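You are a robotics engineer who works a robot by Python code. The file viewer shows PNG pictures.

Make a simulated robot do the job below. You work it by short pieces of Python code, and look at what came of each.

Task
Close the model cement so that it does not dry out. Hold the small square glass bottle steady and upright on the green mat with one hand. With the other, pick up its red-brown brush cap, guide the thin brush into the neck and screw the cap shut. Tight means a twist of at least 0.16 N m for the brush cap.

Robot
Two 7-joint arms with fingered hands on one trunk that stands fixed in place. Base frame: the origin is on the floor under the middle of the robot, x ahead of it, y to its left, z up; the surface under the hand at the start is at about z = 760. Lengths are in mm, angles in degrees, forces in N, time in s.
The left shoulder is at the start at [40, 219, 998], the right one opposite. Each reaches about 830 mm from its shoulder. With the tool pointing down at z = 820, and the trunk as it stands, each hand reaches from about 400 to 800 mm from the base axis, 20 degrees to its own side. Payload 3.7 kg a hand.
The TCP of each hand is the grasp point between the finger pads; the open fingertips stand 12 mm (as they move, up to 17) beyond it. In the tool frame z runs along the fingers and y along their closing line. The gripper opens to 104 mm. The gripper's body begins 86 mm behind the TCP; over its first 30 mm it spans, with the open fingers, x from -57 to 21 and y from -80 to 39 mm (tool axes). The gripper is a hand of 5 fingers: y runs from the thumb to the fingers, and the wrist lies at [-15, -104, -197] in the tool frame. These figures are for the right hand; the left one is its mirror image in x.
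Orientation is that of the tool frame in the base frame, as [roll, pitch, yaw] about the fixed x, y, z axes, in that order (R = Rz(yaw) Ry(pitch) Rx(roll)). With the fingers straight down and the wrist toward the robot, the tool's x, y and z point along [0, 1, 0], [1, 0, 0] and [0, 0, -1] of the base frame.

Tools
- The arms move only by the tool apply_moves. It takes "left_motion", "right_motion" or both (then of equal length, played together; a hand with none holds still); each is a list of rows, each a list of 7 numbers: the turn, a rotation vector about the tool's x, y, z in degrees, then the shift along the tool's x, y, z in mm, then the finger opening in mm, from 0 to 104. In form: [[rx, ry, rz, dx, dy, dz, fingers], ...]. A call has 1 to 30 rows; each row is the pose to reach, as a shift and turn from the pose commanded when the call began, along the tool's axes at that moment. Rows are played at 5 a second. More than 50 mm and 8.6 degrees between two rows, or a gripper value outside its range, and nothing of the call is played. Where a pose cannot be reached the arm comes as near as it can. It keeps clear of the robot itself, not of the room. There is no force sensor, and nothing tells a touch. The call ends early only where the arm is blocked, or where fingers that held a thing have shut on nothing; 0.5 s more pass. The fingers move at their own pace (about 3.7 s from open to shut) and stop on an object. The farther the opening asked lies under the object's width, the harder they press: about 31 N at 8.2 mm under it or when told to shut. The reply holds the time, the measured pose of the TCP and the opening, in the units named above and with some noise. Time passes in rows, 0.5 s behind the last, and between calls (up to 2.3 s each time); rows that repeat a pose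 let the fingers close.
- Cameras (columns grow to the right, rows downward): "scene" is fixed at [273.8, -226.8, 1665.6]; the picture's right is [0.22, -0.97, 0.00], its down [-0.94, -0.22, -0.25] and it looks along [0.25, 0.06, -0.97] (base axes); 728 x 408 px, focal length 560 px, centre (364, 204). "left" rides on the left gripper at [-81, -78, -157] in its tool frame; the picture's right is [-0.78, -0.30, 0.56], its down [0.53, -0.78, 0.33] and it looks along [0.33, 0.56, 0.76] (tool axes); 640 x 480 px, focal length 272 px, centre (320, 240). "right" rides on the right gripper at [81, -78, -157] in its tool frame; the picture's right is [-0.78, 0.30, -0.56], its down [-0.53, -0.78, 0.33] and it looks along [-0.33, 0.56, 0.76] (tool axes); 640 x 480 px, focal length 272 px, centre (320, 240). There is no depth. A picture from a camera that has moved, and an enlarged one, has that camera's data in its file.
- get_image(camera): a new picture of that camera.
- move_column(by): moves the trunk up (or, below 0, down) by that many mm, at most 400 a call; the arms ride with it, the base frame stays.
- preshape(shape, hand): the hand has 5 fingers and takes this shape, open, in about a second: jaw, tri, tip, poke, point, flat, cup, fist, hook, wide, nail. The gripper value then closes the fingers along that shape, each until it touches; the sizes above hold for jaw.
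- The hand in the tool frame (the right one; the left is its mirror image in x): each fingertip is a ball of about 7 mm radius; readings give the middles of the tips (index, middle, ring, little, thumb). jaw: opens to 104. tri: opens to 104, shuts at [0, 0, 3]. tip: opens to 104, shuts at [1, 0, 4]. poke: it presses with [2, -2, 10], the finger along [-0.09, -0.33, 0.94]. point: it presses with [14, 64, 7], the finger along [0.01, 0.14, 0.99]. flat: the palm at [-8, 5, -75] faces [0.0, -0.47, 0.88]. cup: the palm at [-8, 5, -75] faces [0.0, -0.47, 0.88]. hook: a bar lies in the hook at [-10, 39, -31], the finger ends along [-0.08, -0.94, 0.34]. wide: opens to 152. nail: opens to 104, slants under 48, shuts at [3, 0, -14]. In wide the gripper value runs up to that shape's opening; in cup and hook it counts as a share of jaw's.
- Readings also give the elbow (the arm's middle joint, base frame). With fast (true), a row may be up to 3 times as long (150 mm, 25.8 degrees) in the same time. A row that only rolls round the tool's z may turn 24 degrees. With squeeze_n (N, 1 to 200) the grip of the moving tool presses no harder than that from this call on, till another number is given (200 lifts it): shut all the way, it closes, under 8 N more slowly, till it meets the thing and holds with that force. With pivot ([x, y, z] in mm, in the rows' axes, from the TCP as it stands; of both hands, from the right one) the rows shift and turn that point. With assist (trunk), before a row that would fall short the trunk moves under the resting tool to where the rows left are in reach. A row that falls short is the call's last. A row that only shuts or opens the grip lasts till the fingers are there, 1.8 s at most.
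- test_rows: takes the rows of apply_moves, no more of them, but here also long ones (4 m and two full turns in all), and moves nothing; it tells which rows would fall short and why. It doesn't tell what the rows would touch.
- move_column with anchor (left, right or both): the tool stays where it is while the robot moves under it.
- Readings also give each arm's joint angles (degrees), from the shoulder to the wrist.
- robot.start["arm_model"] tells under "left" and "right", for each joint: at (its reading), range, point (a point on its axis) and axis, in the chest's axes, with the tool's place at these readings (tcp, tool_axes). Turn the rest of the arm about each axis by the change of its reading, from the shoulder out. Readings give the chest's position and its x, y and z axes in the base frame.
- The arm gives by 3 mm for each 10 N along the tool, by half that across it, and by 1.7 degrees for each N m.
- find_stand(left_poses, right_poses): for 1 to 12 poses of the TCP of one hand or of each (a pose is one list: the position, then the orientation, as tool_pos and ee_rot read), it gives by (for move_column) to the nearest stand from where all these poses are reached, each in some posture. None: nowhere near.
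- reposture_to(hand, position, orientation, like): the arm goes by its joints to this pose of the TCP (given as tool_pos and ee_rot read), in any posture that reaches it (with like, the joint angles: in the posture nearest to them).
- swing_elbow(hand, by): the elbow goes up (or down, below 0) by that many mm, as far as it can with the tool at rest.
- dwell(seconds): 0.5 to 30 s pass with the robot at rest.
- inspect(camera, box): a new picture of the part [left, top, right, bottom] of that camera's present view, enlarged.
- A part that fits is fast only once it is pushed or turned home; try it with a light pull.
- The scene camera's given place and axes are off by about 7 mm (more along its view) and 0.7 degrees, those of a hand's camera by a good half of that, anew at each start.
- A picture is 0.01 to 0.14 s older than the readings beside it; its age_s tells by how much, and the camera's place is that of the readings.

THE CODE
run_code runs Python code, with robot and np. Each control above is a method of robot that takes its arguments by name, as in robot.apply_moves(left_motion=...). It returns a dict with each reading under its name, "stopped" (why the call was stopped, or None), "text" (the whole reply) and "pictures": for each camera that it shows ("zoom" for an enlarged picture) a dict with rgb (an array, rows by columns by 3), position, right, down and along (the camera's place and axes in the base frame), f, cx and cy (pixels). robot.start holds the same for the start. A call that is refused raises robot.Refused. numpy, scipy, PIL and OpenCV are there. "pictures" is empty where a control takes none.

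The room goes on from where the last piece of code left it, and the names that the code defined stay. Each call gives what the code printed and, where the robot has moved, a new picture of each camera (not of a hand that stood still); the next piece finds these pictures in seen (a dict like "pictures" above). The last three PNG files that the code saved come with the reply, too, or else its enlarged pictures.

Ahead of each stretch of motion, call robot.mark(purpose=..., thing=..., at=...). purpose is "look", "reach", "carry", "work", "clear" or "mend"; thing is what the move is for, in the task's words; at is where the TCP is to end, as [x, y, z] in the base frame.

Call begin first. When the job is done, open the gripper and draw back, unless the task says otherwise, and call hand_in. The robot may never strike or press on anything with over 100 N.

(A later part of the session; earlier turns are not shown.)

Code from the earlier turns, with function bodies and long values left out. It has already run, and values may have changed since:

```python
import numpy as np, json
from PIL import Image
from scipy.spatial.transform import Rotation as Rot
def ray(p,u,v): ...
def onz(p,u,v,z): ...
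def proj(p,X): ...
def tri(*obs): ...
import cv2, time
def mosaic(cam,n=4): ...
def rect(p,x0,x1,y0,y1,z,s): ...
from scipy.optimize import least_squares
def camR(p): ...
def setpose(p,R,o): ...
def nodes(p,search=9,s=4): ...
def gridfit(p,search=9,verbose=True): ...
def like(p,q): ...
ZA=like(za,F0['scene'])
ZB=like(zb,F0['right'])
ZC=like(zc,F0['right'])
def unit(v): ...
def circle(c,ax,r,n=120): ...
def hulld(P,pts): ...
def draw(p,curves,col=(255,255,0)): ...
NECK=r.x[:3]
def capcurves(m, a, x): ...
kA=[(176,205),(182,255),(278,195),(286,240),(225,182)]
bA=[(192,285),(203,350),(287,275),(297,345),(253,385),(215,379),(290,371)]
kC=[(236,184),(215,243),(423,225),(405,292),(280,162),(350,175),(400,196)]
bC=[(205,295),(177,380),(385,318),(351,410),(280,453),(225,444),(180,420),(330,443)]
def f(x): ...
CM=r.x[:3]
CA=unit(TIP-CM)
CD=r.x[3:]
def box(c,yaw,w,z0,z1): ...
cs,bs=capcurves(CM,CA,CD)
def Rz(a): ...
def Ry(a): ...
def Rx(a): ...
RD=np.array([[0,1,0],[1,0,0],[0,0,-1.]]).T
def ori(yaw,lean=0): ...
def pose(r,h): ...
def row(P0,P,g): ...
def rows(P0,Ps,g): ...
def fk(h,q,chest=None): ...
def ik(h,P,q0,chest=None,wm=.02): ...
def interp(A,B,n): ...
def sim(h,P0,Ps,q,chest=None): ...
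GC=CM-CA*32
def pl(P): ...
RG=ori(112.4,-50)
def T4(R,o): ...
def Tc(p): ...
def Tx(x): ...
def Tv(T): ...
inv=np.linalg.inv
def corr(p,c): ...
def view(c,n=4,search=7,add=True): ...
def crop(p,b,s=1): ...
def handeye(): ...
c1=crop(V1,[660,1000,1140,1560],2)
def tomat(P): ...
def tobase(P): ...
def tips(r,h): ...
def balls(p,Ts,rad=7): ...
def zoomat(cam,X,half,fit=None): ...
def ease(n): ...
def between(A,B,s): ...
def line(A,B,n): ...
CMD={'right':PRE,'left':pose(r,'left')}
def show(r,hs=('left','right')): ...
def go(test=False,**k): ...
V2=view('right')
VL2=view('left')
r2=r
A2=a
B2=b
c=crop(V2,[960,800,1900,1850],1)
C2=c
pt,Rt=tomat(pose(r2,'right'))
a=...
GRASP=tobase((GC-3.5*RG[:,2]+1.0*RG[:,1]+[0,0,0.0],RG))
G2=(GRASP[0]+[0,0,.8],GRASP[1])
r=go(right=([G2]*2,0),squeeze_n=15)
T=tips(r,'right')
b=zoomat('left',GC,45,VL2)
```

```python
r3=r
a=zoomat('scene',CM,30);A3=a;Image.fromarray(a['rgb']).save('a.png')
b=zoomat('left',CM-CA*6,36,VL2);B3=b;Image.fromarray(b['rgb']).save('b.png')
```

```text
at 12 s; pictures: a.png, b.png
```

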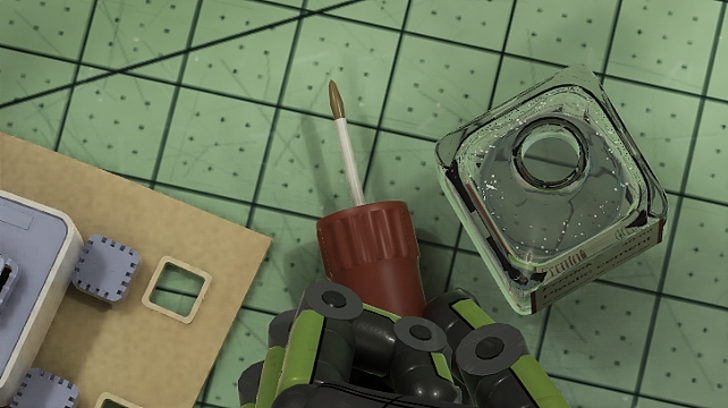

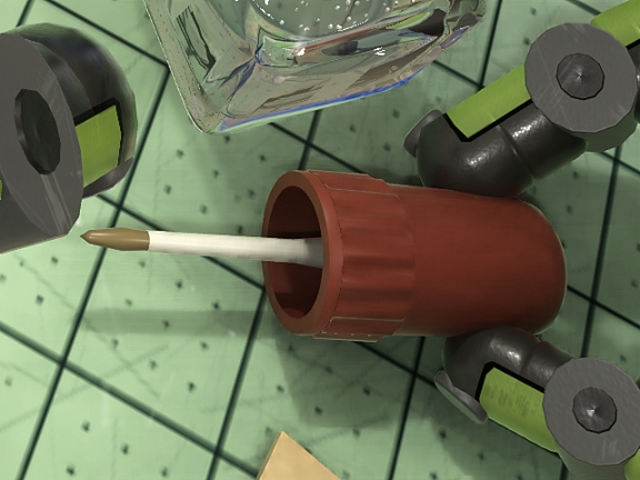

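```python
BL=33.8;BB=24.2
def capfit(obs,m0,a0,verbose=True):
    u=unit(np.cross(a0,[.3,.5,.81]));v=np.cross(a0,u)
    def un(x): return x[:3],unit(a0+x[3]*u+x[4]*v)
    def f(x):
        m,a=un(x);cs,bs=capcurves(m,a,CD);res=[]
        for p,o in obs:
            s=((m-p['position'])@p['along'])/p['f']
            if 'tip' in o: res.append(s*(proj(p,m+a*BL)-o['tip']))
            if 'bb' in o: res.append(s*(proj(p,m+a*BB)-o['bb']))
            if 'k' in o: res.append(s*hulld(proj(p,np.vstack(cs)),o['k']))
            if 'b' in o: res.append(s*hulld(proj(p,np.vstack(bs)),o['b']))
        return np.concatenate(res)
    r=least_squares(f,np.r_[m0,0,0],x_scale=[1,1,1,.03,.03],loss='soft_l1',f_scale=.3)
    if verbose: print('res mm',r.fun)
    return un(r.x)
m,a=capfit([(A3,dict(tip=(331,80),bb=(340,119),k=[(317,225),(326,272),(409,205),(420,250),(360,205)])),(B3,dict(tip=(80,237),bb=(149,240),k=[(261,250),(300,170),(375,179),(310,337),(380,341),(272,200),(275,308)],b=[(567,275),(430,336)]))],CM,CA)
pt,Rt=tomat(pose(r3,'right'));mT=Rt.T@(m-pt);aT=Rt.T@a;print(m,a,'tool',mT,aT,'grip pt',mT-32*aT,np.degrees(np.arctan2(-aT[0],aT[2])))
def handmodel(h,gap):
    g=gap/2+7.3
    C=[((0,-g,3),(0,-g*.9-10,-17),9.5),((0,-g*.9-10,-17),(1,-g*.5-22,-46),10.5),((1,-g*.5-22,-46),(4,-26,-85),15)]
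    def fing(x0,xm): return [((x0,g,4),(x0*.8+xm*.2,g*.85+12,-12),8.5),((x0*.8+xm*.2,g*.85+12,-12),((x0+xm)/2,g*.55+28,-36),9.5),(((x0+xm)/2,g*.55+28,-36),(xm,27,-76),10.5)]
    if h=='right':
        C+=fing(2,11)+[((-9,29,-75),(-9,21,-32),9.5),((-9,21,-32),(-9,-3,-35),8.5)]
    else: C+=fing(8.8,11)+fing(-8.8,-9)
    C+=[((-29,26,-78),(-27,17,-37),9.5),((-27,17,-37),(-25,-5,-40),8.5),((-48,20,-82),(-43,12,-44),9.5),((-43,12,-44),(-37,-6,-47),8.5)]
    for x in (5,-16,-40): C+=[((x,20,-84),(x*.8-3,-30,-112),17)]
    C+=[((-15,-55,-132),(-15,-80,-165),42),((-30,-104,-197),(0,-104,-197),52),((86,-86,-168),(86,-86,-168),23),((86,-86,-168),(15,-85,-172),10)]
    P=[];rr=[]
    for a,b,r_ in C:
        a,b=np.array(a,float),np.array(b,float)
        for s in np.linspace(0,1,7): P.append(a+(b-a)*s);rr.append(r_)
    P=np.array(P)
    if h=='left': P[:,0]*=-1
    return P,np.array(rr)
def world(h,P,gap): Q,r_=handmodel(h,gap);return Q@P[1].T+P[0],r_
def clear(PRr,gr,PLl,gl=40):
    A,ra=world('right',PRr,gr);B,rb=world('left',PLl,gl)
    D=np.linalg.norm(A[:,None]-B[None],axis=2)-ra[:,None]-rb[None];k=np.unravel_index(D.argmin(),D.shape);return round(D[k],0),int(k[0]//7),int(k[1]//7)
def minrot(a,b):
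    c=np.cross(a,b);return Rot.from_rotvec(unit(c)*np.arctan2(np.linalg.norm(c),a@b)).as_matrix()
def cappose(mouth,yaw):
    R=Rz(yaw)@RD@minrot(aT,np.array([0,0,1.]));return (np.array(mouth)-R@mT,R)
def holdpose(lean,h,back):
    R=ori(-47.4,-lean);d=Rz(42.6)@[1,0,0]
    return (np.array([NECK[0],NECK[1],762+h])+back*d-3.7*R[:,2],R)
for ln,h,bk in [(50,17,0),(55,17,0),(55,17,3),(58,17,3)]:
    H=holdpose(ln,h,bk);B,rb=world('left',H,42);print(ln,h,bk,'floor',(B[:,2]-rb-762).min().round(1),(B[:,2]-rb).argmin()//7)
    print('  first',[(y,)+clear(cappose(NECK-[0,0,10],y),15,H) for y in range(75,-91,-15)])
    for a in (0,-10): print('  lean',a,[(y,)+clear((NECK+[0,0,26],ori(y,a)),32,H) for y in range(180,-41,-20)])
```

```text
res mm [ 0.08  0.3  -0.04 -0.04 -0.18 -0.13  0.28  0.38  0.11  0.65 -0.1  -0.61  0.09  0.07  0.   -0.19  0.12  0.27 -0.56 -0.28 -0.07  0.17]
[ 465.78 -131.81  773.72] [0.9  0.44 0.04] tool [-20.47   2.9   25.87] [-0.67  0.06  0.74] grip pt [1.06 0.9  2.28] 42.388934686695436
50 17 0 floor 1.6 6
  first [(75, np.float64(-6.0), 8, 5), (60, np.float64(1.0), 8, 5), (45, np.float64(9.0), 8, 5), (30, np.float64(12.0), 4, 5), (15, np.float64(14.0), 4, 5), (0, np.float64(16.0), 4, 5), (-15, np.float64(19.0), 3, 5), (-30, np.float64(21.0), 3, 5), (-45, np.float64(22.0), 3, 5), (-60, np.float64(22.0), 0, 2), (-75, np.float64(20.0), 0, 2), (-90, np.float64(19.0), 0, 2)]
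  lean 0 [(180, np.float64(11.0), 0, 5), (160, np.float64(13.0), 0, 5), (140, np.float64(17.0), 0, 5), (120, np.float64(20.0), 3, 2), (100, np.float64(15.0), 3, 2), (80, np.float64(13.0), 3, 2), (60, np.float64(13.0), 4, 2), (40, np.float64(13.0), 4, 13), (20, np.float64(11.0), 4, 13), (0, np.float64(11.0), 4, 5), (-20, np.float64(13.0), 3, 5), (-40, np.float64(7.0), 17, 18)]
  lean -10 [(180, np.float64(11.0), 0, 5), (160, np.float64(13.0), 0, 5), (140, np.float64(17.0), 0, 5), (120, np.float64(19.0), 3, 2), (100, np.float64(15.0), 3, 2), (80, np.float64(13.0), 3, 2), (60, np.float64(13.0), 4, 2), (40, np.float64(14.0), 4, 13), (20, np.float64(10.0), 4, 13), (0, np.float64(10.0), 4, 5), (-20, np.float64(11.0), 17, 18), (-40, np.float64(-1.0), 17, 18)]
55 17 0 floor -0.4 11
  first [(75, np.float64(-0.0), 10, 5), (60, np.float64(6.0), 8, 5), (45, np.float64(13.0), 8, 5), (30, np.float64(18.0), 4, 5), (15, np.float64(19.0), 4, 5), (0, np.float64(21.0), 4, 5), (-15, np.float64(23.0), 3, 5), (-30, np.float64(24.0), 3, 5), (-45, np.float64(25.0), 3, 4), (-60, np.float64(26.0), 0, 2), (-75, np.float64(23.0), 0, 2), (-90, np.float64(22.0), 0, 2)]
  lean 0 [(180, np.float64(15.0), 0, 5), (160, np.float64(17.0), 0, 5), (140, np.float64(21.0), 0, 5), (120, np.float64(24.0), 3, 2), (100, np.float64(19.0), 3, 2), (80, np.float64(17.0), 3, 2), (60, np.float64(18.0), 3, 2), (40, np.float64(20.0), 4, 13), (20, np.float64(17.0), 4, 13), (0, np.float64(16.0), 3, 5), (-20, np.float64(16.0), 3, 5), (-40, np.float64(17.0), 17, 18)]
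  lean -10 [(180, np.float64(15.0), 0, 5), (160, np.float64(17.0), 0, 5), (140, np.float64(20.0), 0, 5), (120, np.float64(23.0), 3, 2), (100, np.float64(19.0), 3, 2), (80, np.float64(17.0), 3, 2), (60, np.float64(18.0), 3, 2), (40, np.float64(20.0), 4, 13), (20, np.float64(17.0), 4, 13), (0, np.float64(15.0), 3, 5), (-20, np.float64(17.0), 3, 5), (-40, np.float64(-1.0), 17, 18)]
55 17 3 floor -0.4 11
  first [(75, np.float64(1.0), 10, 5), (60, np.float64(7.0), 8, 5), (45, np.float64(15.0), 8, 5), (30, np.float64(20.0), 4, 5), (15, np.float64(21.0), 4, 5), (0, np.float64(22.0), 4, 5), (-15, np.float64(25.0), 3, 5), (-30, np.float64(25.0), 3, 4), (-45, np.float64(26.0), 3, 4), (-60, np.float64(27.0), 3, 4), (-75, np.float64(26.0), 0, 2), (-90, np.float64(24.0), 0, 2)]
  lean 0 [(180, np.float64(17.0), 0, 5), (160, np.float64(19.0), 0, 5), (140, np.float64(22.0), 0, 4), (120, np.float64(26.0), 0, 4), (100, np.float64(21.0), 3, 2), (80, np.float64(19.0), 3, 2), (60, np.float64(20.0), 3, 2), (40, np.float64(23.0), 4, 13), (20, np.float64(20.0), 4, 5), (0, np.float64(18.0), 3, 5), (-20, np.float64(18.0), 3, 5), (-40, np.float64(18.0), 17, 18)]
  lean -10 [(180, np.float64(17.0), 0, 5), (160, np.float64(19.0), 0, 5), (140, np.float64(22.0), 0, 4), (120, np.float64(26.0), 0, 4), (100, np.float64(21.0), 3, 2), (80, np.float64(19.0), 3, 2), (60, np.float64(20.0), 3, 2), (40, np.float64(23.0), 4, 13), (20, np.float64(19.0), 4, 13), (0, np.float64(17.0), 3, 5), (-20, np.float64(19.0), 3, 5), (-40, np.float64(-1.0), 17, 18)]
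58 17 3 floor -3.7 11
  first [(75, np.float64(3.0), 10, 5), (60, np.float64(11.0), 8, 5), (45, np.float64(17.0), 8, 5), (30, np.float64(23.0), 4, 5), (15, np.float64(24.0), 4, 5), (0, np.float64(25.0), 4, 5), (-15, np.float64(27.0), 3, 4), (-30, np.float64(26.0), 3, 4), (-45, np.float64(27.0), 3, 4), (-60, np.float64(28.0), 3, 4), (-75, np.float64(28.0), 0, 2), (-90, np.float64(26.0), 0, 2)]
  lean 0 [(180, np.float64(19.0), 0, 5), (160, np.float64(21.0), 0, 5), (140, np.float64(23.0), 0, 4), (120, np.float64(27.0), 0, 4), (100, np.float64(24.0), 3, 2), (80, np.float64(21.0), 3, 2), (60, np.float64(22.0), 3, 2), (40, np.float64(26.0), 3, 2), (20, np.float64(22.0), 3, 5), (0, np.float64(20.0), 3, 5), (-20, np.float64(21.0), 3, 5), (-40, np.float64(23.0), 3, 4)]
  lean -10 [(180, np.float64(19.0), 0, 5), (160, np.float64(21.0), 0, 5), (140, np.float64(23.0), 0, 4), (120, np.float64(27.0), 0, 4), (100, np.float64(23.0), 3, 2), (80, np.float64(21.0), 3, 2), (60, np.float64(22.0), 3, 2), (40, np.float64(26.0), 4, 2), (20, np.float64(22.0), 3, 5), (0, np.float64(20.0), 3, 5), (-20, np.float64(21.0), 3, 5), (-40, np.float64(3.0), 17, 18)]
at 12 s; pictures: none, as the robot has not moved
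```

```python
def sm(s): s=np.clip(s,0,1);return 3*s*s-2*s**3
HOLD=holdpose(52,20,3)
A=tomat(CMD['right']);B=cappose(NECK+[0,0,BL+12],45);L0=tomat(CMD['left'])
n=22;PsR=[];PsL=[]
for k in range(1,n+1):
    s=k/n;u=np.clip((s-.08)/.92,0,1);sr=.45*u+.55*sm(u)
    p=A[0].copy();p[:2]+=(B[0]-A[0])[:2]*sm((s-.25)/.75);p[2]+=(B[0]-A[0])[2]*(.5*sm(s/.8)+.5*(1-(1-min(1,s/.85))**2))
    PsR.append((p,between(A,B,sr)[1]));PsL.append(between(L0,HOLD,sm((s-.25)/.75)))
for P,Q in zip(PsR,PsL):
    mm=P[0]+P[1]@mT;aa=P[1]@aT;br=np.array([mm+aa*t for t in np.linspace(-10,BL,10)]);Bq,rb=world('left',Q,64)
    dl=(np.linalg.norm(br[:,None]-Bq[None],axis=2)-rb).min()
    print(P[0].round(0),'tip',br[-1].round(0),'r',np.linalg.norm(br[-1,:2]-NECK[:2]).round(0),'brush-left',dl.round(0),clear(P,15,Q,64))
PsRb=[tobase(P) for P in PsR];PsLb=[tobase(P) for P in PsL]
ex=[tobase(cappose(NECK-[0,0,9],y)) for y in (45,15,-15,-35,-45,-55,-65,-75)]
go(test=True,right=(PsRb+ex,0),left=(PsLb+[PsLb[-1]]*8,60))
```

```text
[ 435. -146.  782.] tip [ 495. -116.  782.] r 61.0 brush-left 88.0 (np.float64(94.0), 10, 0)
[ 435. -146.  789.] tip [ 495. -116.  789.] r 61.0 brush-left 82.0 (np.float64(92.0), 10, 0)
[ 435. -146.  797.] tip [ 496. -118.  794.] r 60.0 brush-left 78.0 (np.float64(88.0), 10, 0)
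[ 435. -146.  805.] tip [ 496. -119.  799.] r 58.0 brush-left 74.0 (np.float64(84.0), 10, 0)
[ 435. -146.  814.] tip [ 497. -122.  804.] r 56.0 brush-left 71.0 (np.float64(81.0), 10, 0)
[ 435. -146.  822.] tip [ 497. -124.  808.] r 53.0 brush-left 68.0 (np.float64(77.0), 10, 0)
[ 436. -146.  831.] tip [ 497. -128.  812.] r 50.0 brush-left 64.0 (np.float64(73.0), 10, 0)
[ 438. -148.  840.] tip [ 498. -132.  815.] r 47.0 brush-left 59.0 (np.float64(70.0), 10, 0)
[ 440. -149.  848.] tip [ 498. -136.  818.] r 43.0 brush-left 54.0 (np.float64(67.0), 8, 0)
[ 444. -152.  856.] tip [ 499. -141.  820.] r 39.0 brush-left 48.0 (np.float64(59.0), 3, 0)
[ 447. -154.  864.] tip [ 499. -146.  822.] r 34.0 brush-left 42.0 (np.float64(52.0), 3, 0)
[ 451. -157.  871.] tip [ 499. -151.  824.] r 30.0 brush-left 38.0 (np.float64(48.0), 3, 0)
[ 455. -159.  877.] tip [ 498. -156.  826.] r 26.0 brush-left 35.0 (np.float64(48.0), 3, 0)
[ 460. -162.  882.] tip [ 497. -160.  827.] r 22.0 brush-left 35.0 (np.float64(51.0), 3, 0)
[ 464. -165.  886.] tip [ 496. -164.  828.] r 19.0 brush-left 32.0 (np.float64(55.0), 3, 2)
[ 468. -168.  890.] tip [ 494. -167.  828.] r 15.0 brush-left 32.0 (np.float64(55.0), 3, 2)
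[ 472. -171.  892.] tip [ 492. -170.  828.] r 12.0 brush-left 33.0 (np.float64(56.0), 3, 2)
[ 475. -173.  892.] tip [ 490. -172.  827.] r 9.0 brush-left 35.0 (np.float64(56.0), 3, 2)
[ 478. -175.  892.] tip [ 488. -174.  826.] r 7.0 brush-left 38.0 (np.float64(54.0), 4, 13)
[ 480. -176.  892.] tip [ 486. -175.  826.] r 5.0 brush-left 40.0 (np.float64(53.0), 4, 13)
[ 482. -177.  892.] tip [ 484. -176.  825.] r 2.0 brush-left 42.0 (np.float64(51.0), 4, 13)
[ 482. -178.  892.] tip [ 481. -175.  825.] r 0.0 brush-left 44.0 (np.float64(51.0), 4, 13)
every row is in reach
left fingertips at the last pose, as now bent (base frame): [[503.0, -206.0, 791.0], [511.0, -198.0, 777.0], [522.0, -126.0, 802.0], [529.0, -117.0, 797.0], [454.0, -144.0, 785.0]]
right fingertips at the last pose, as now bent (base frame): [[485.0, -187.0, 836.0], [434.0, -186.0, 872.0], [417.0, -186.0, 868.0], [406.0, -191.0, 864.0], [473.0, -161.0, 838.0]]
at 12 s; pictures: scene
```

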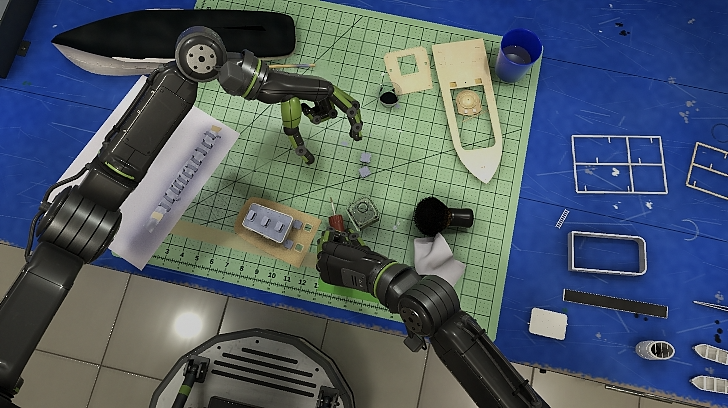

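```python
robot.mark(purpose='carry',thing='red-brown brush cap',at=[float(v) for v in PsRb[-1][0]])
r=go(right=(PsRb,0),left=(PsLb,[64]*19+[56]*3))
T=tips(r,'left');print((T[[0,1,4]]-[NECK[0],NECK[1],762])@Rz(42.6))
```

```text
t 17.1 stopped None
left [ 483.5 -171.4  786.6] err [0.56 0.1  1.57] rot err [ 0.08 -0.17 -0.2 ] gap 55.0 
  tips [[-8.5, 34.9, 3.9], [9.8, 34.4, 4.3], [24.6, -7.0, -55.0], [36.2, -7.5, -62.0], [0.0, -35.9, 3.1]] 
  q [55.5, -1.1, -44.3, 63.6, 84.2, -68.0, 9.8] elbow [311.8, 200.1, 830.2]
right [ 480.6 -177.6  891.5] err [ 0.95  0.14 -1.48] rot err [0.02 0.01 0.07] gap 14.1 
  tips [[2.5, 13.9, 3.8], [-8.2, -1.6, -59.5], [-24.7, -4.1, -65.4], [-36.9, -4.8, -71.6], [2.6, -14.5, 3.5]] 
  q [81.9, 51.3, -69.7, 79.6, 127.7, -78.4, -3.5] elbow [252.3, -456.6, 974.0]
[[ -2.04 -35.17  28.16]
 [  8.96 -34.72  13.52]
 [  4.09  35.6   21.9 ]]
at 17 s; pictures: scene, right, left
```

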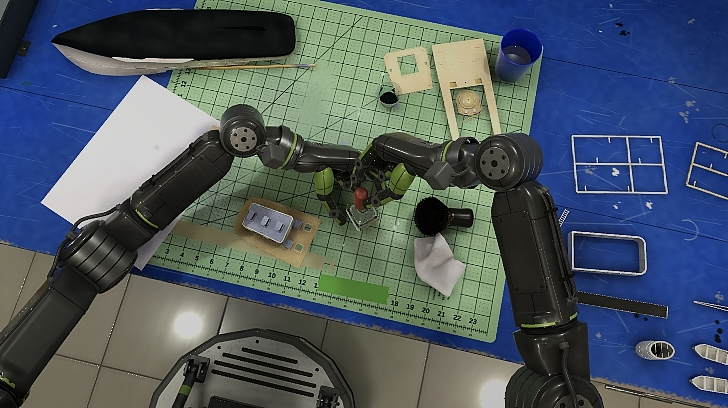

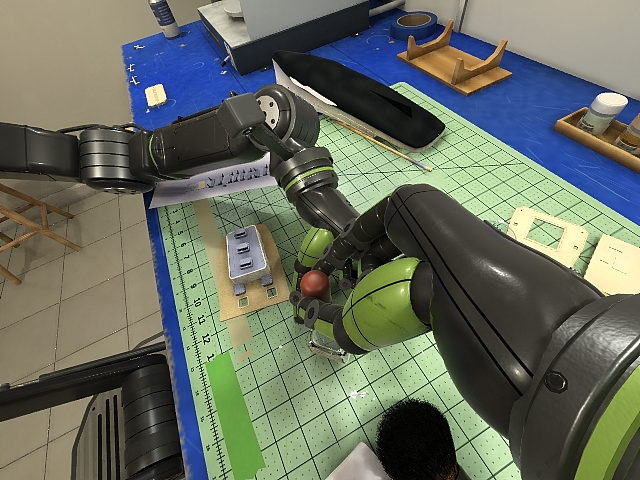

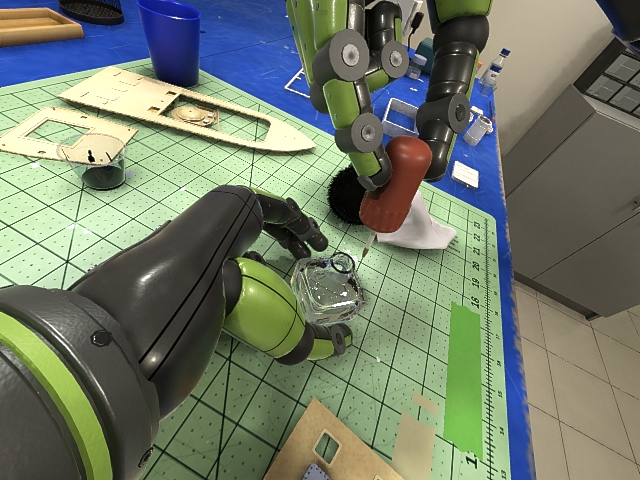

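```python
robot.mark(purpose='reach',thing='small square glass bottle',at=[float(v) for v in CMD['left'][0]])
r=go(left=([CMD['left']]*2,0),squeeze_n=25);r4=r
T=tips(r,'left');print((T[[0,1,4]]-[NECK[0],NECK[1],762])@Rz(42.6))
VL4=view('left');V4=view('right');handeye()
A4=zoomat('scene',NECK+[0,0,40],30);Image.fromarray(A4['rgb']).save('a.png')
B4=crop(VL4,[1120,500,1860,1460],1.3);Image.fromarray(B4['rgb']).save('b.png')
C4=zoomat('right',NECK+[0,0,60],60,V4);Image.fromarray(C4['rgb']).save('c.png')
```

```text
t 18.8 stopped None
left [ 483.9 -170.6  787.2] err [0.96 0.9  2.17] rot err [-0.12 -0.22 -0.06] gap 35.2 
  tips [[-9.1, 23.9, 4.8], [8.7, 25.4, 4.4], [24.7, -6.5, -62.2], [35.8, -7.6, -68.3], [0.3, -25.5, 3.3]] 
  q [55.6, -1.2, -44.2, 63.6, 84.3, -68.0, 9.7] elbow [311.8, 200.1, 830.2]
right [ 480.6 -177.7  891.6] err [ 0.95  0.04 -1.38] rot err [-0.   -0.11  0.2 ] gap 14.1 
  tips [[2.5, 13.9, 3.8], [-8.2, -1.6, -59.5], [-24.7, -4.1, -65.4], [-36.9, -4.8, -71.6], [2.6, -14.5, 3.5]] 
  q [81.9, 51.3, -69.7, 79.6, 127.6, -78.4, -3.6] elbow [252.3, -456.6, 974.0]
[[ -2.18 -23.86  28.75]
 [  9.11 -25.43  15.  ]
 [  4.85  25.51  22.08]]
77 nodes; med res 0.04 dpos [-0.61 -0.8   1.02] drot [-0.11 -0.19  0.05]
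110 nodes; med res 0.03 dpos [0.19 0.09 2.68] drot [-0.03  0.05  0.13]
W [ 0.01 -0.03  0.01  2.99  0.09  0.31] +- [0.03 0.04 0.05 0.24 0.33 0.3 ] 
R [ 0.2   0.25  0.42 -3.94  1.76  1.  ] 
L [ 0.02 -0.07 -0.05  0.51  2.14 -4.81]
[[ 1.34  0.53  0.19 -1.23  0.52  1.  ]
 [ 0.29 -1.28  0.43  2.78 -1.75 -1.56]
 [-1.64  0.8  -0.58 -1.57  1.11  0.83]
 [ 0.13 -0.51  0.56  1.73 -2.13 -1.06]
 [-0.59  0.46 -0.9  -1.73  2.88 -1.39]
 [ 0.02 -0.6  -0.35  0.93 -2.2  -0.8 ]
 [ 0.28  0.47  0.37 -0.7   1.35  3.2 ]]
at 19 s; pictures: scene, left, a.png, b.png, c.png
```

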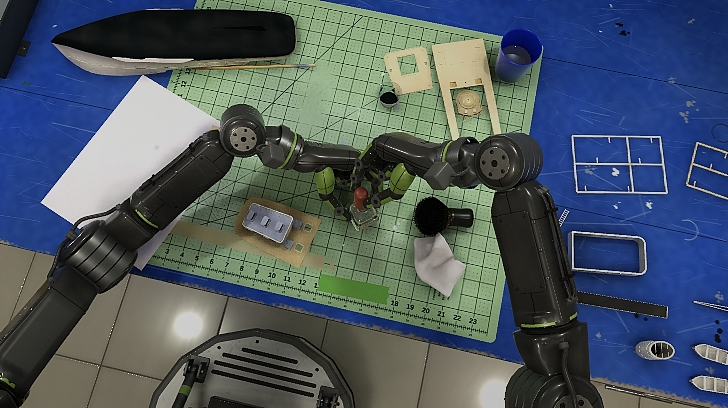

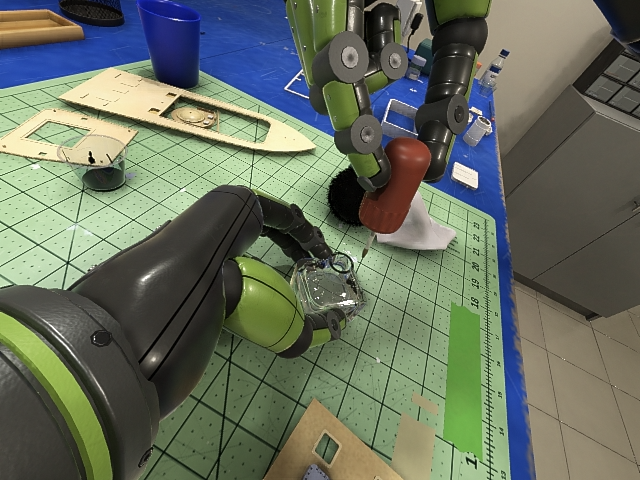

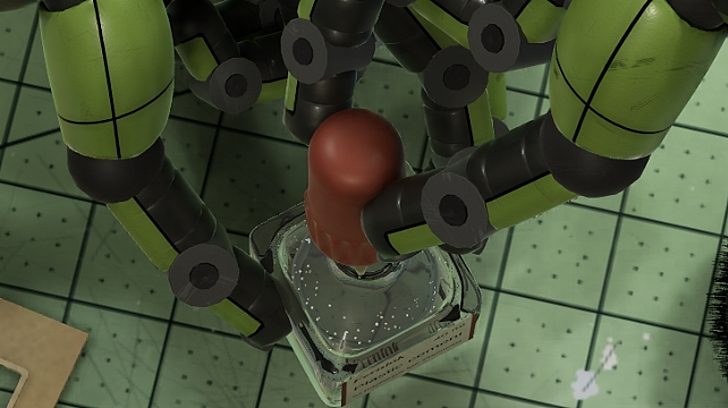

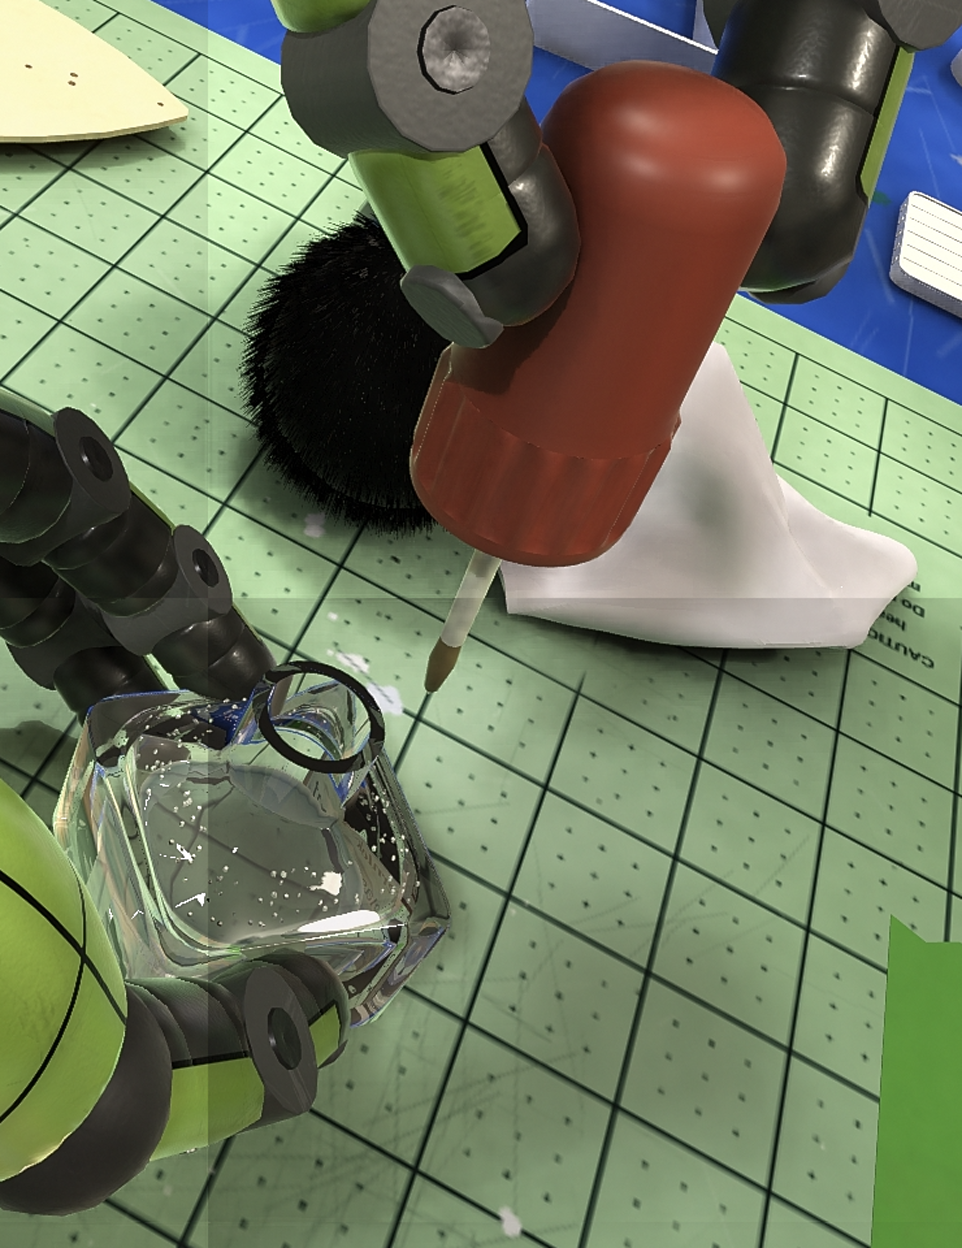

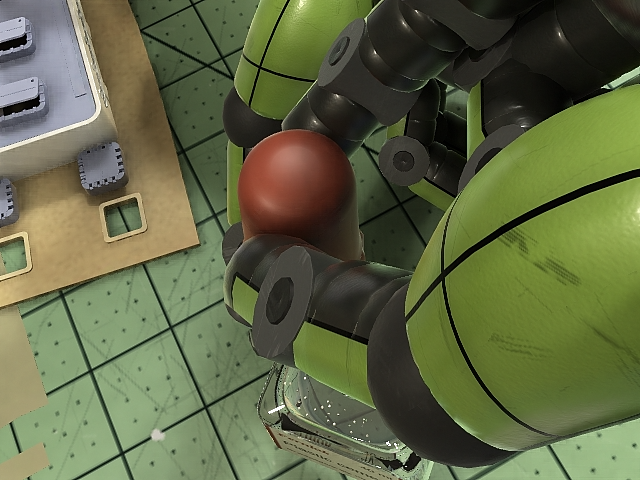

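```python
def redcont(p):
    im=cv2.GaussianBlur(p['rgb'].astype(np.float32),(0,0),.8);d=(im[...,0]-im[...,1])/(im[...,0]+im[...,1]+25)
    mk=(cv2.resize(d,None,fx=2,fy=2)>.13).astype(np.uint8)
    c=max(cv2.findContours(mk,cv2.RETR_EXTERNAL,cv2.CHAIN_APPROX_NONE)[0],key=cv2.contourArea)[:,0]
    return (c+.5)/2
def snap(p,o):
    c=redcont(p);o=dict(o)
    for k in 'kb':
        if k in o: o[k]=[c[np.linalg.norm(c-q,axis=1).argmin()] if np.linalg.norm(c-q,axis=1).min()<4 else q for q in np.array(o[k],float)]
    return (p,o)
oB=dict(tip=(429,693),bb=(449,644),k=[(440,365),(412,450),(420,500),(455,540),(540,567),(600,555),(630,520),(675,430)],b=[(550,110),(585,72),(640,60),(700,72),(755,105),(787,165),(770,230),(740,285),(690,390)])
oA=dict(k=[(305,205),(312,238),(335,261),(362,265)],b=[(308,155),(320,124),(357,109),(392,124),(405,160)])
oC=dict(b=[(238,190),(252,149),(295,129),(335,144),(356,185),(359,225),(244,228)])
obs=[snap(B4,oB),snap(A4,oA),snap(C4,oC)]
m,a=capfit(obs,NECK+[0,0,46],np.array([0,0,-1.]));print(m,a)
# refine the shape with both scenes
obs0=[snap(ZA,dict(k=kA,b=bA,tip=(202,45),bb=(208,88))),snap(ZC,dict(k=kC,b=bC,tip=(399,26),bb=(383,74))),snap(c1,dict(tip=(672,473),bb=(651,444),k=[(677,330),(650,398),(555,442),(495,418),(655,280)],b=[(360,200),(390,140),(475,100),(530,122),(590,200),(375,265),(425,335)]))]
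def resid(obs,m,a,D,BL,BB):
    cs,bs=capcurves(m,a,D);res=[]
    for p,o in obs:
        s=((m-p['position'])@p['along'])/p['f']
        if 'tip' in o: res.append(s*(proj(p,m+a*BL)-o['tip']))
        if 'bb' in o: res.append(s*(proj(p,m+a*BB)-o['bb']))
        if 'k' in o: res.append(s*hulld(proj(p,np.vstack(cs)),o['k']))
        if 'b' in o: res.append(s*hulld(proj(p,np.vstack(bs)),o['b']))
    return np.concatenate(res)
f=lambda x:np.r_[resid(obs,x[:3],unit([x[3],x[4],-1]),x[10:16],x[16],x[17]),resid(obs0,x[5:8],unit([1,x[8],x[9]]),x[10:16],x[16],x[17]),.3*(x[11]-12.6)]
rr=least_squares(f,np.r_[m,a[:2],CM,CA[1:]/CA[0],CD,BL,BB],loss='soft_l1',f_scale=.2);x=rr.x;print(x,np.abs(rr.fun).mean(),np.abs(rr.fun).max())
CD=x[10:16];BL,BB=x[16:];m=x[:3];a=unit([x[3],x[4],-1])
pt,Rt=tomat(pose(r4,'right'));print('tool',Rt.T@(m-pt),Rt.T@a,'tilt',np.degrees(np.arccos(-a[2])),'grip',Rt.T@(m-32*a-pt))
nb=[(253,703),(268,671),(303,660),(355,678),(385,730),(370,762),(333,773),(280,753)]
rn=least_squares(lambda x:hulld(proj(B4,circle([x[0],x[1],NECK[2]],[0,0,1],x[2])),nb),[481,-175,8.7]);print('neck',rn.x,rn.fun)
cs,bs=capcurves(m,a,CD);cur=cs+bs[:2]+box(NECK,42.6,42.5,762,793)+[circle(NECK,[0,0,1],8.7)]
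Image.fromarray(draw(A4,cur)).save('a.png');Image.fromarray(draw(B4,cur)).save('b.png')
```

```text
res mm [-0.2  -0.08  0.08 -0.36 -0.24 -0.31  0.14  0.38 -0.06 -0.12  0.07 -0.04 -0.26  0.23 -0.26 -0.02  0.18  0.05  0.37  0.14  0.04 -0.21 -0.31 -0.36 -0.16 -0.02
  0.22 -0.16 -0.62  0.11 -0.05 -0.04  0.17  0.28  0.21  0.24 -0.18]
[ 475.87 -175.06  860.49] [-0.11 -0.02 -0.99]
[ 475.82 -174.97  860.63   -0.11   -0.02  467.3  -133.43  773.08    0.41    0.04   11.32   12.81   10.39    9.97   42.73    5.38   33.97   24.54] 0.19938854271798845 1.5242951588632534
tool [-15.65  -1.47  28.26] [-0.62 -0.03  0.78] tilt 6.604602967610435 grip [ 4.24 -0.4   3.21]
neck [ 481.85 -176.28    8.76] [ 0.41 -0.01 -0.5  -0.04  0.51 -0.04 -0.57  0.12]
at 19 s; pictures: a.png, b.png
```

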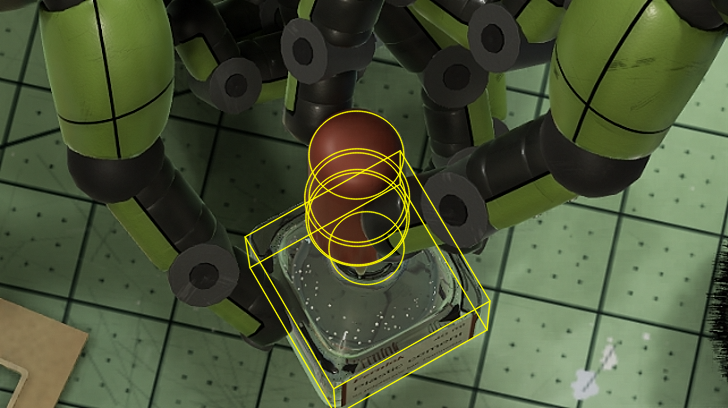

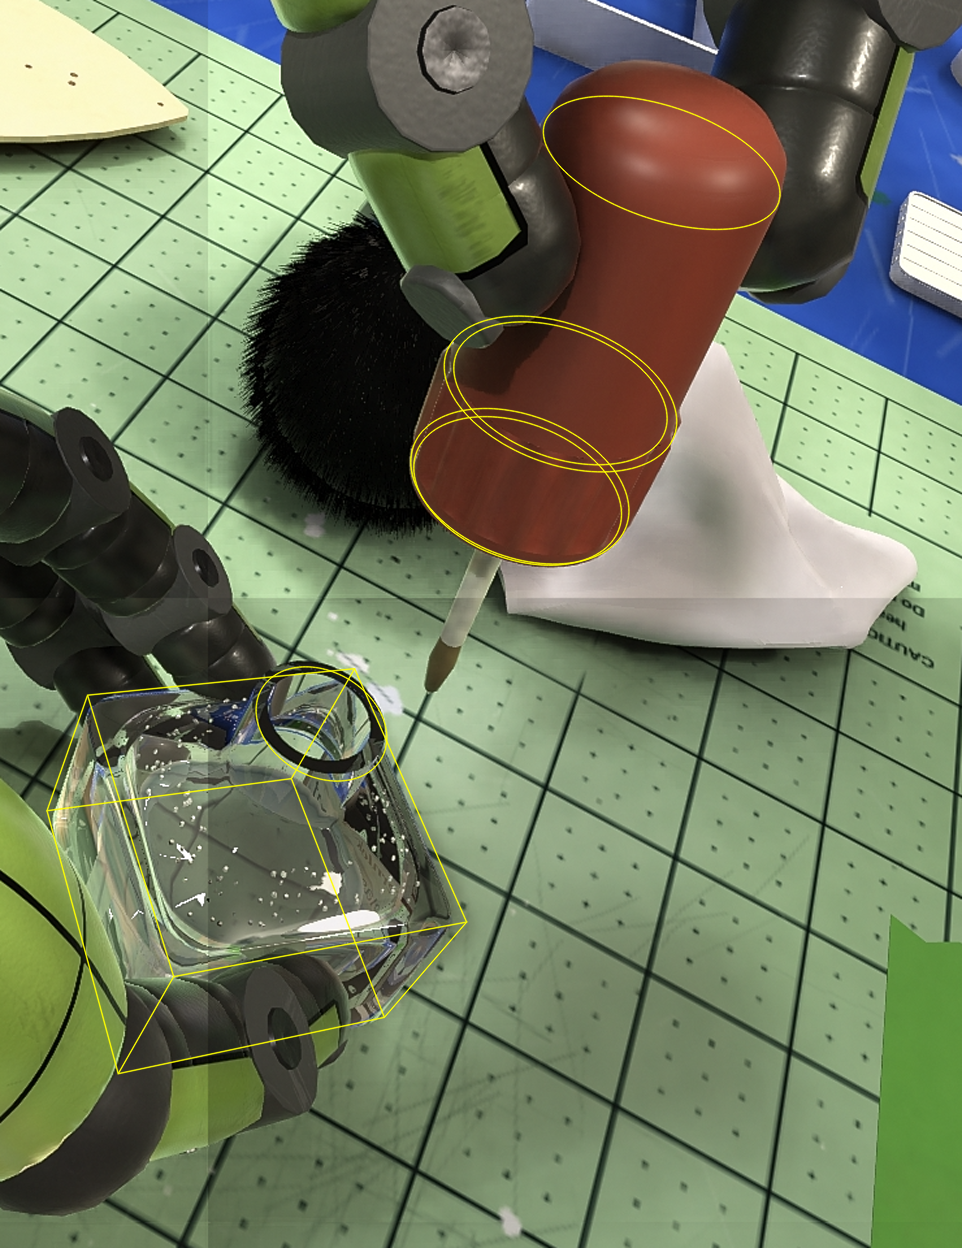

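```python
print(onz(A4,342,405,764)-onz(ZA,402,305,764),onz(A4,473,336,764)-onz(ZA,543,227,764))
NECK0=NECK.copy();NECK=np.array([rn.x[0],rn.x[1],NECK0[2]])
pc,Rc=tomat(CMD['right']);mT=Rc.T@(m-pc);aT=Rc.T@a
B=cappose(NECK+[0,0,4],48);n=13;Ps=[]
for k in range(1,n+1):
    s=k/n;w=sm(s/.33);R=between((pc,Rc),B,w)[1]
    mo=np.r_[m[:2]+(NECK-m)[:2]*w,m[2]+(NECK[2]+4-m[2])*sm(s)**1.15]
    Ps.append(tobase((mo-R@mT,R)));print((mo+R@aT*BL-NECK).round(1),end=' ')
print(clear(cappose(NECK-[0,0,8],48),15,tomat(pose(r4,'left')),35))
robot.mark(purpose='carry',thing='brush of the cap into the neck',at=[float(v) for v in Ps[-1][0]])
r=go(right=(Ps,0));r5=r
def trio(dz=12):
    global VLx,VRx
    VLx=view('left',add=False);VRx=view('right',add=False)
    A=zoomat('scene',NECK+[0,0,dz],30);B=crop(VLx,[1140,740,1740,1380],1.8);C=zoomat('right',NECK+[0,0,dz],60,VRx)
    return A,B,C
A5,B5,C5=trio()
for n_,p in zip('abc',(A5,B5,C5)): Image.fromarray(p['rgb']).save(n_+'.png')
```

```text
[0.59 1.58 0.  ] [0.09 1.03 0.  ]
[-8.5  0.5 13. ] [-5.4  0.3 11.5] [-2.1  0.1  8.9] [-0.1  0.   5.4] [0.  0.  1.2] [ 0.   0.  -3.7] [ 0.   0.  -8.8] [  0.   0. -14.] [  0.   0. -19.] [  0.    0.  -23.3] [  0.    0.  -26.8] [  0.    0.  -29.1] [  0.   0. -30.] (np.float64(14.0), 8, 5)
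t 21.9 stopped None
left [ 483.9 -170.5  787.1] err [0.96 1.   2.07] rot err [-0.21 -0.3  -0.  ] gap 33.7 
  tips [[-9.1, 23.9, 4.8], [8.7, 25.4, 4.4], [25.1, -3.9, -66.6], [36.5, -6.4, -71.2], [-0.9, -23.4, 2.3]] 
  q [55.5, -1.1, -44.2, 63.6, 84.3, -68.0, 9.7] elbow [311.8, 200.1, 830.2]
right [ 482.5 -181.   850.1] err [ 0.51 -1.27 -0.16] rot err [-0.24  0.02  0.05] gap 14.0 
  tips [[2.5, 13.9, 3.8], [-8.2, -1.6, -59.5], [-24.7, -4.1, -65.4], [-36.9, -4.8, -71.6], [1.7, -14.7, 2.6]] 
  q [75.2, 53.6, -68.0, 82.9, 125.7, -72.0, -11.7] elbow [240.6, -463.2, 948.9]
68 nodes; med res 0.04 dpos [-0.4  -0.31  0.55] drot [-0.07 -0.11  0.03]
106 nodes; med res 0.03 dpos [-0.04 -0.05  0.36] drot [ 0.    0.05 -0.04]
at 22 s; pictures: scene, right, a.png, b.png, c.png
```

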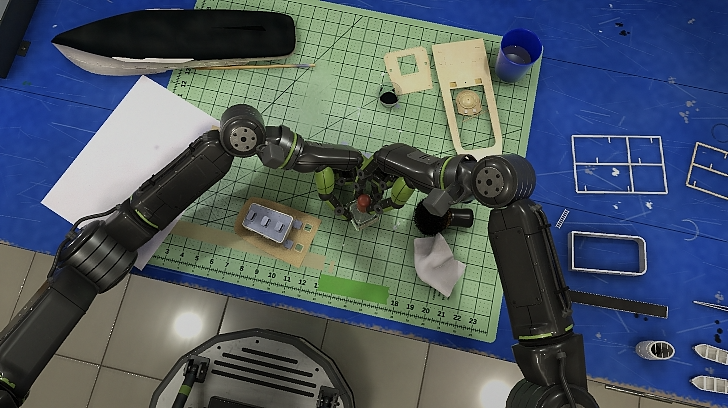

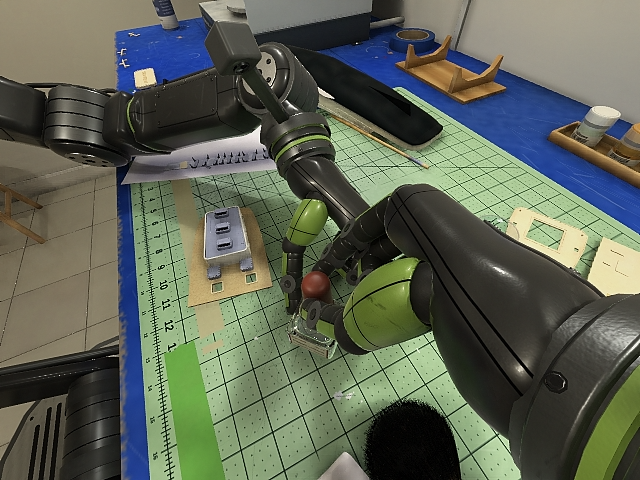

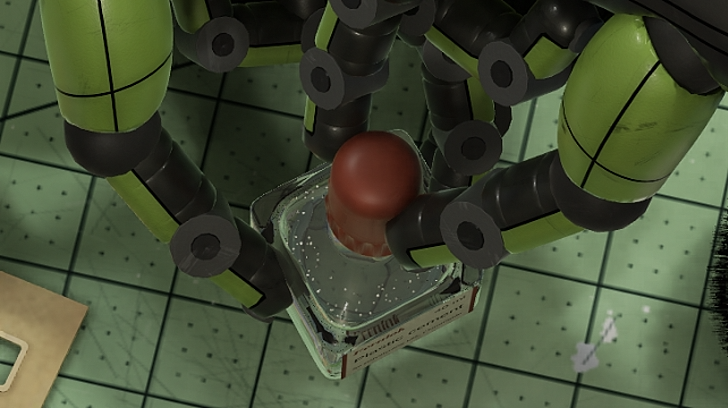

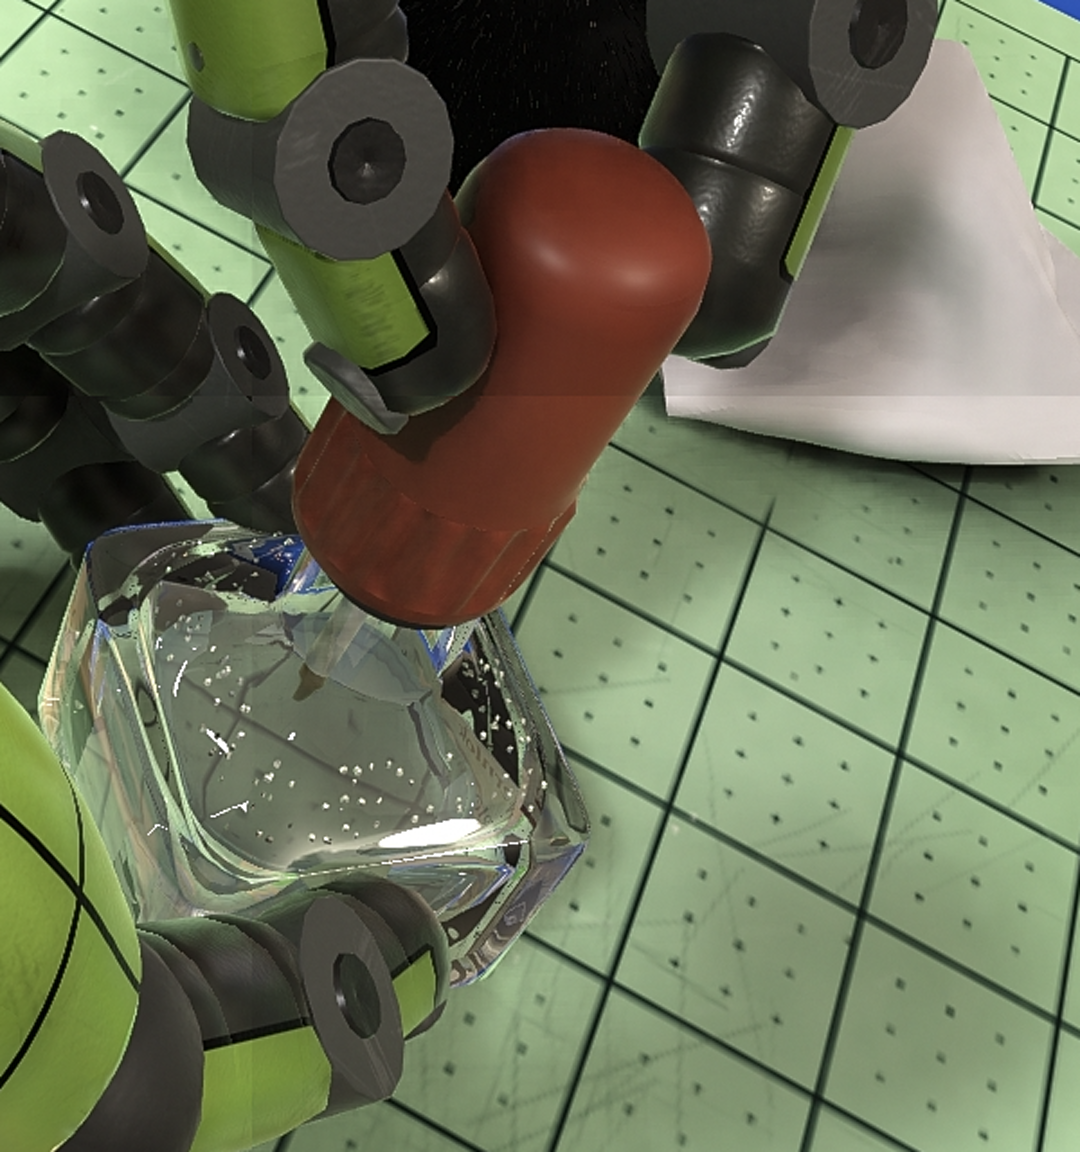

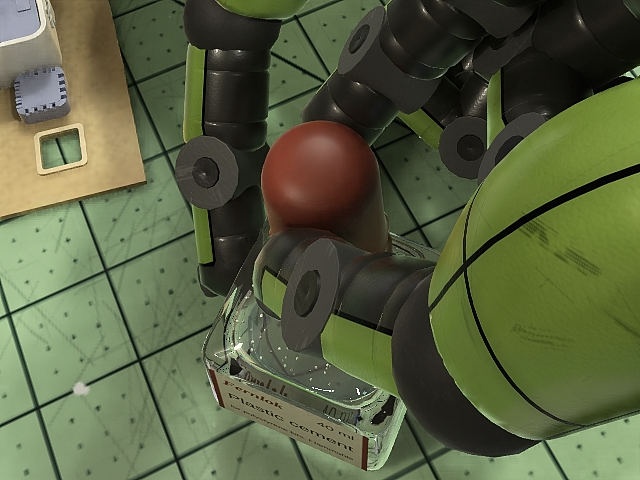

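```python
LAB=[]
for n_,p1,p2,p3 in [('bl',(244,511),(96,519),(186,431)),('tl',(477,577),(238,559),(176,352)),('tr',(349,983),(182,794),(505,335)),('br',(108,901),(33,745),(497,409))]:
    X,e=tri((c1,*p1),(C2,*p2),(ZB,*p3));LAB.append(X);print(n_,X,e,(X-[NECK0[0],NECK0[1],762])@Rz(42.6))
LAB=np.array(LAB)
D5=crop(zoomat('right',LAB.mean(0),40,VRx),[100,80,540,400],2.5);E5=crop(zoomat('scene',LAB.mean(0),30),[230,90,500,320],3)
for n_,p in zip('ab',(D5,E5)):
    im=p['rgb'].copy()
    for X in LAB: u=proj(p,X);cv2.circle(im,tuple(np.round((u-.5)*16).astype(int)),40,(255,255,0),-1,cv2.LINE_AA,4);print(u)
    Image.fromarray(im).save(n_+'.png')
```

```text
bl [ 452.62 -176.82  763.91] [0.1, 0.1, 0.1] [-21.96  18.25   1.91]
tl [ 452.47 -176.88  790.12] [0.1, 0.1, 0.0] [-22.1   18.31  28.12]
tr [ 476.95 -203.75  790.59] [0.1, 0.1, 0.1] [-22.28 -18.03  28.59]
br [ 477.38 -203.58  764.08] [0.1, 0.1, 0.1] [-21.84 -18.2    2.08]
[302.21 367.81]
[243.72 224.61]
[844.8 463.2]
[857.58 589.  ]
[210.67 490.7 ]
[206.68 425.83]
[607.66 201.69]
[599.95 269.58]
at 22 s; pictures: a.png, b.png
```

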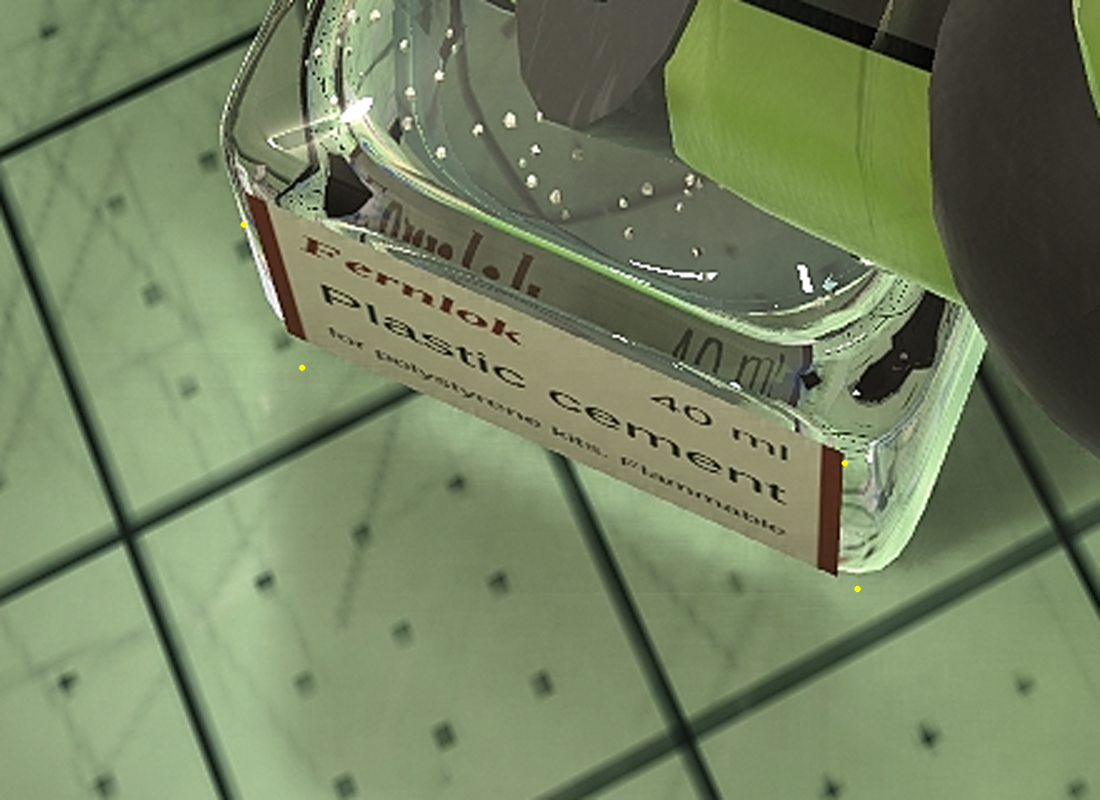

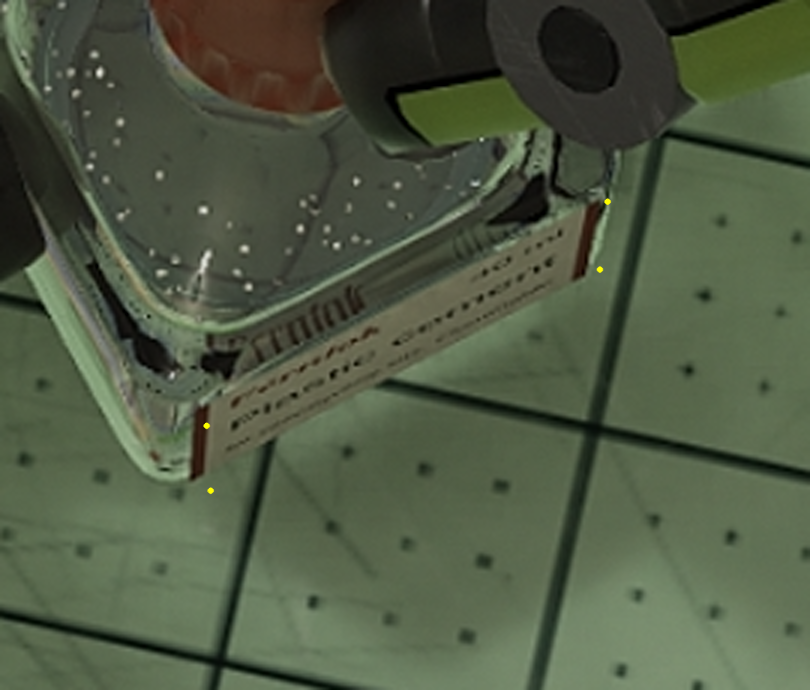

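```python
B0=np.array([NECK0[0],NECK0[1],762.]);LB=(LAB-B0)@Rz(42.6);HN=NECK0[2]-762
def botfit(labs,rings):
    def un(x): return B0+x[:3],Rz(42.6)@Rot.from_rotvec(x[3:],degrees=True).as_matrix()
    def f(x):
        o,R=un(x);res=[]
        for p,uv in labs: res.append(((o-p['position'])@p['along'])/p['f']*(proj(p,LB@R.T+o)-np.array(uv)).ravel())
        for p,uv in rings: res.append(((o-p['position'])@p['along'])/p['f']*hulld(proj(p,circle(o+HN*R[:,2],R[:,2],8.72)),uv))
        return np.concatenate(res)
    r=least_squares(f,np.zeros(6));o,R=un(r.x);print('bottle',r.x,'sd',.15*np.sqrt(np.diag(inv(r.jac.T@r.jac))),'res',np.abs(r.fun).max().round(2),'neck',o+HN*R[:,2],'corners z',[(o+R@[i*19,j*19,0])[2].round(1) for i in(-1,1) for j in(-1,1)]);return o,R
ob,Rb=botfit([(D5,[(288,332),(246,194),(843,451),(838,576)]),(E5,[(191,481),(195,408),(602,202),(586,273)])],[(B4,nb),(B5,[(385,622),(430,630)])])
oB=dict(k=[(325,410),(293,490),(305,545),(335,585),(480,615),(520,585),(572,515)],b=[(470,180),(510,141),(570,127),(640,148),(690,198),(711,255),(695,320),(640,400),(595,467)])
oA=dict(k=[(326,205),(332,233),(355,254),(378,258)],b=[(332,170),(345,143),(378,130),(408,143),(421,175)])
oC=dict(b=[(261,182),(277,140),(320,121),(360,137),(381,180),(386,220),(268,220)])
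m,a=capfit([snap(B5,oB),snap(A5,oA),snap(C5,oC)],NECK+[0,0,4],np.array([0,0,-1.]));print(m,a*57.3)
```

```text
bottle [ 0.11  1.04  1.06  1.57 -0.23 -1.42] sd [0.09 0.1  0.12 0.15 0.15 0.16] res 0.41 neck [ 482.04 -175.55  814.46] corners z [np.float64(762.5), np.float64(763.5), np.float64(762.6), np.float64(763.7)]
res mm [-0.12 -0.2   0.07  0.23  0.04  0.17  0.31  0.04 -0.11  0.23  0.01 -0.04  0.07  0.    0.4   0.51 -0.08 -0.07 -0.33 -0.48 -0.2   0.25 -0.25 -0.34 -0.42 -0.1
 -0.3   0.04  0.1   0.52  0.5  -0.14]
[ 483.42 -177.13  817.03] [  2.36   0.72 -57.25]
at 22 s; pictures: none, as the robot has not moved
```

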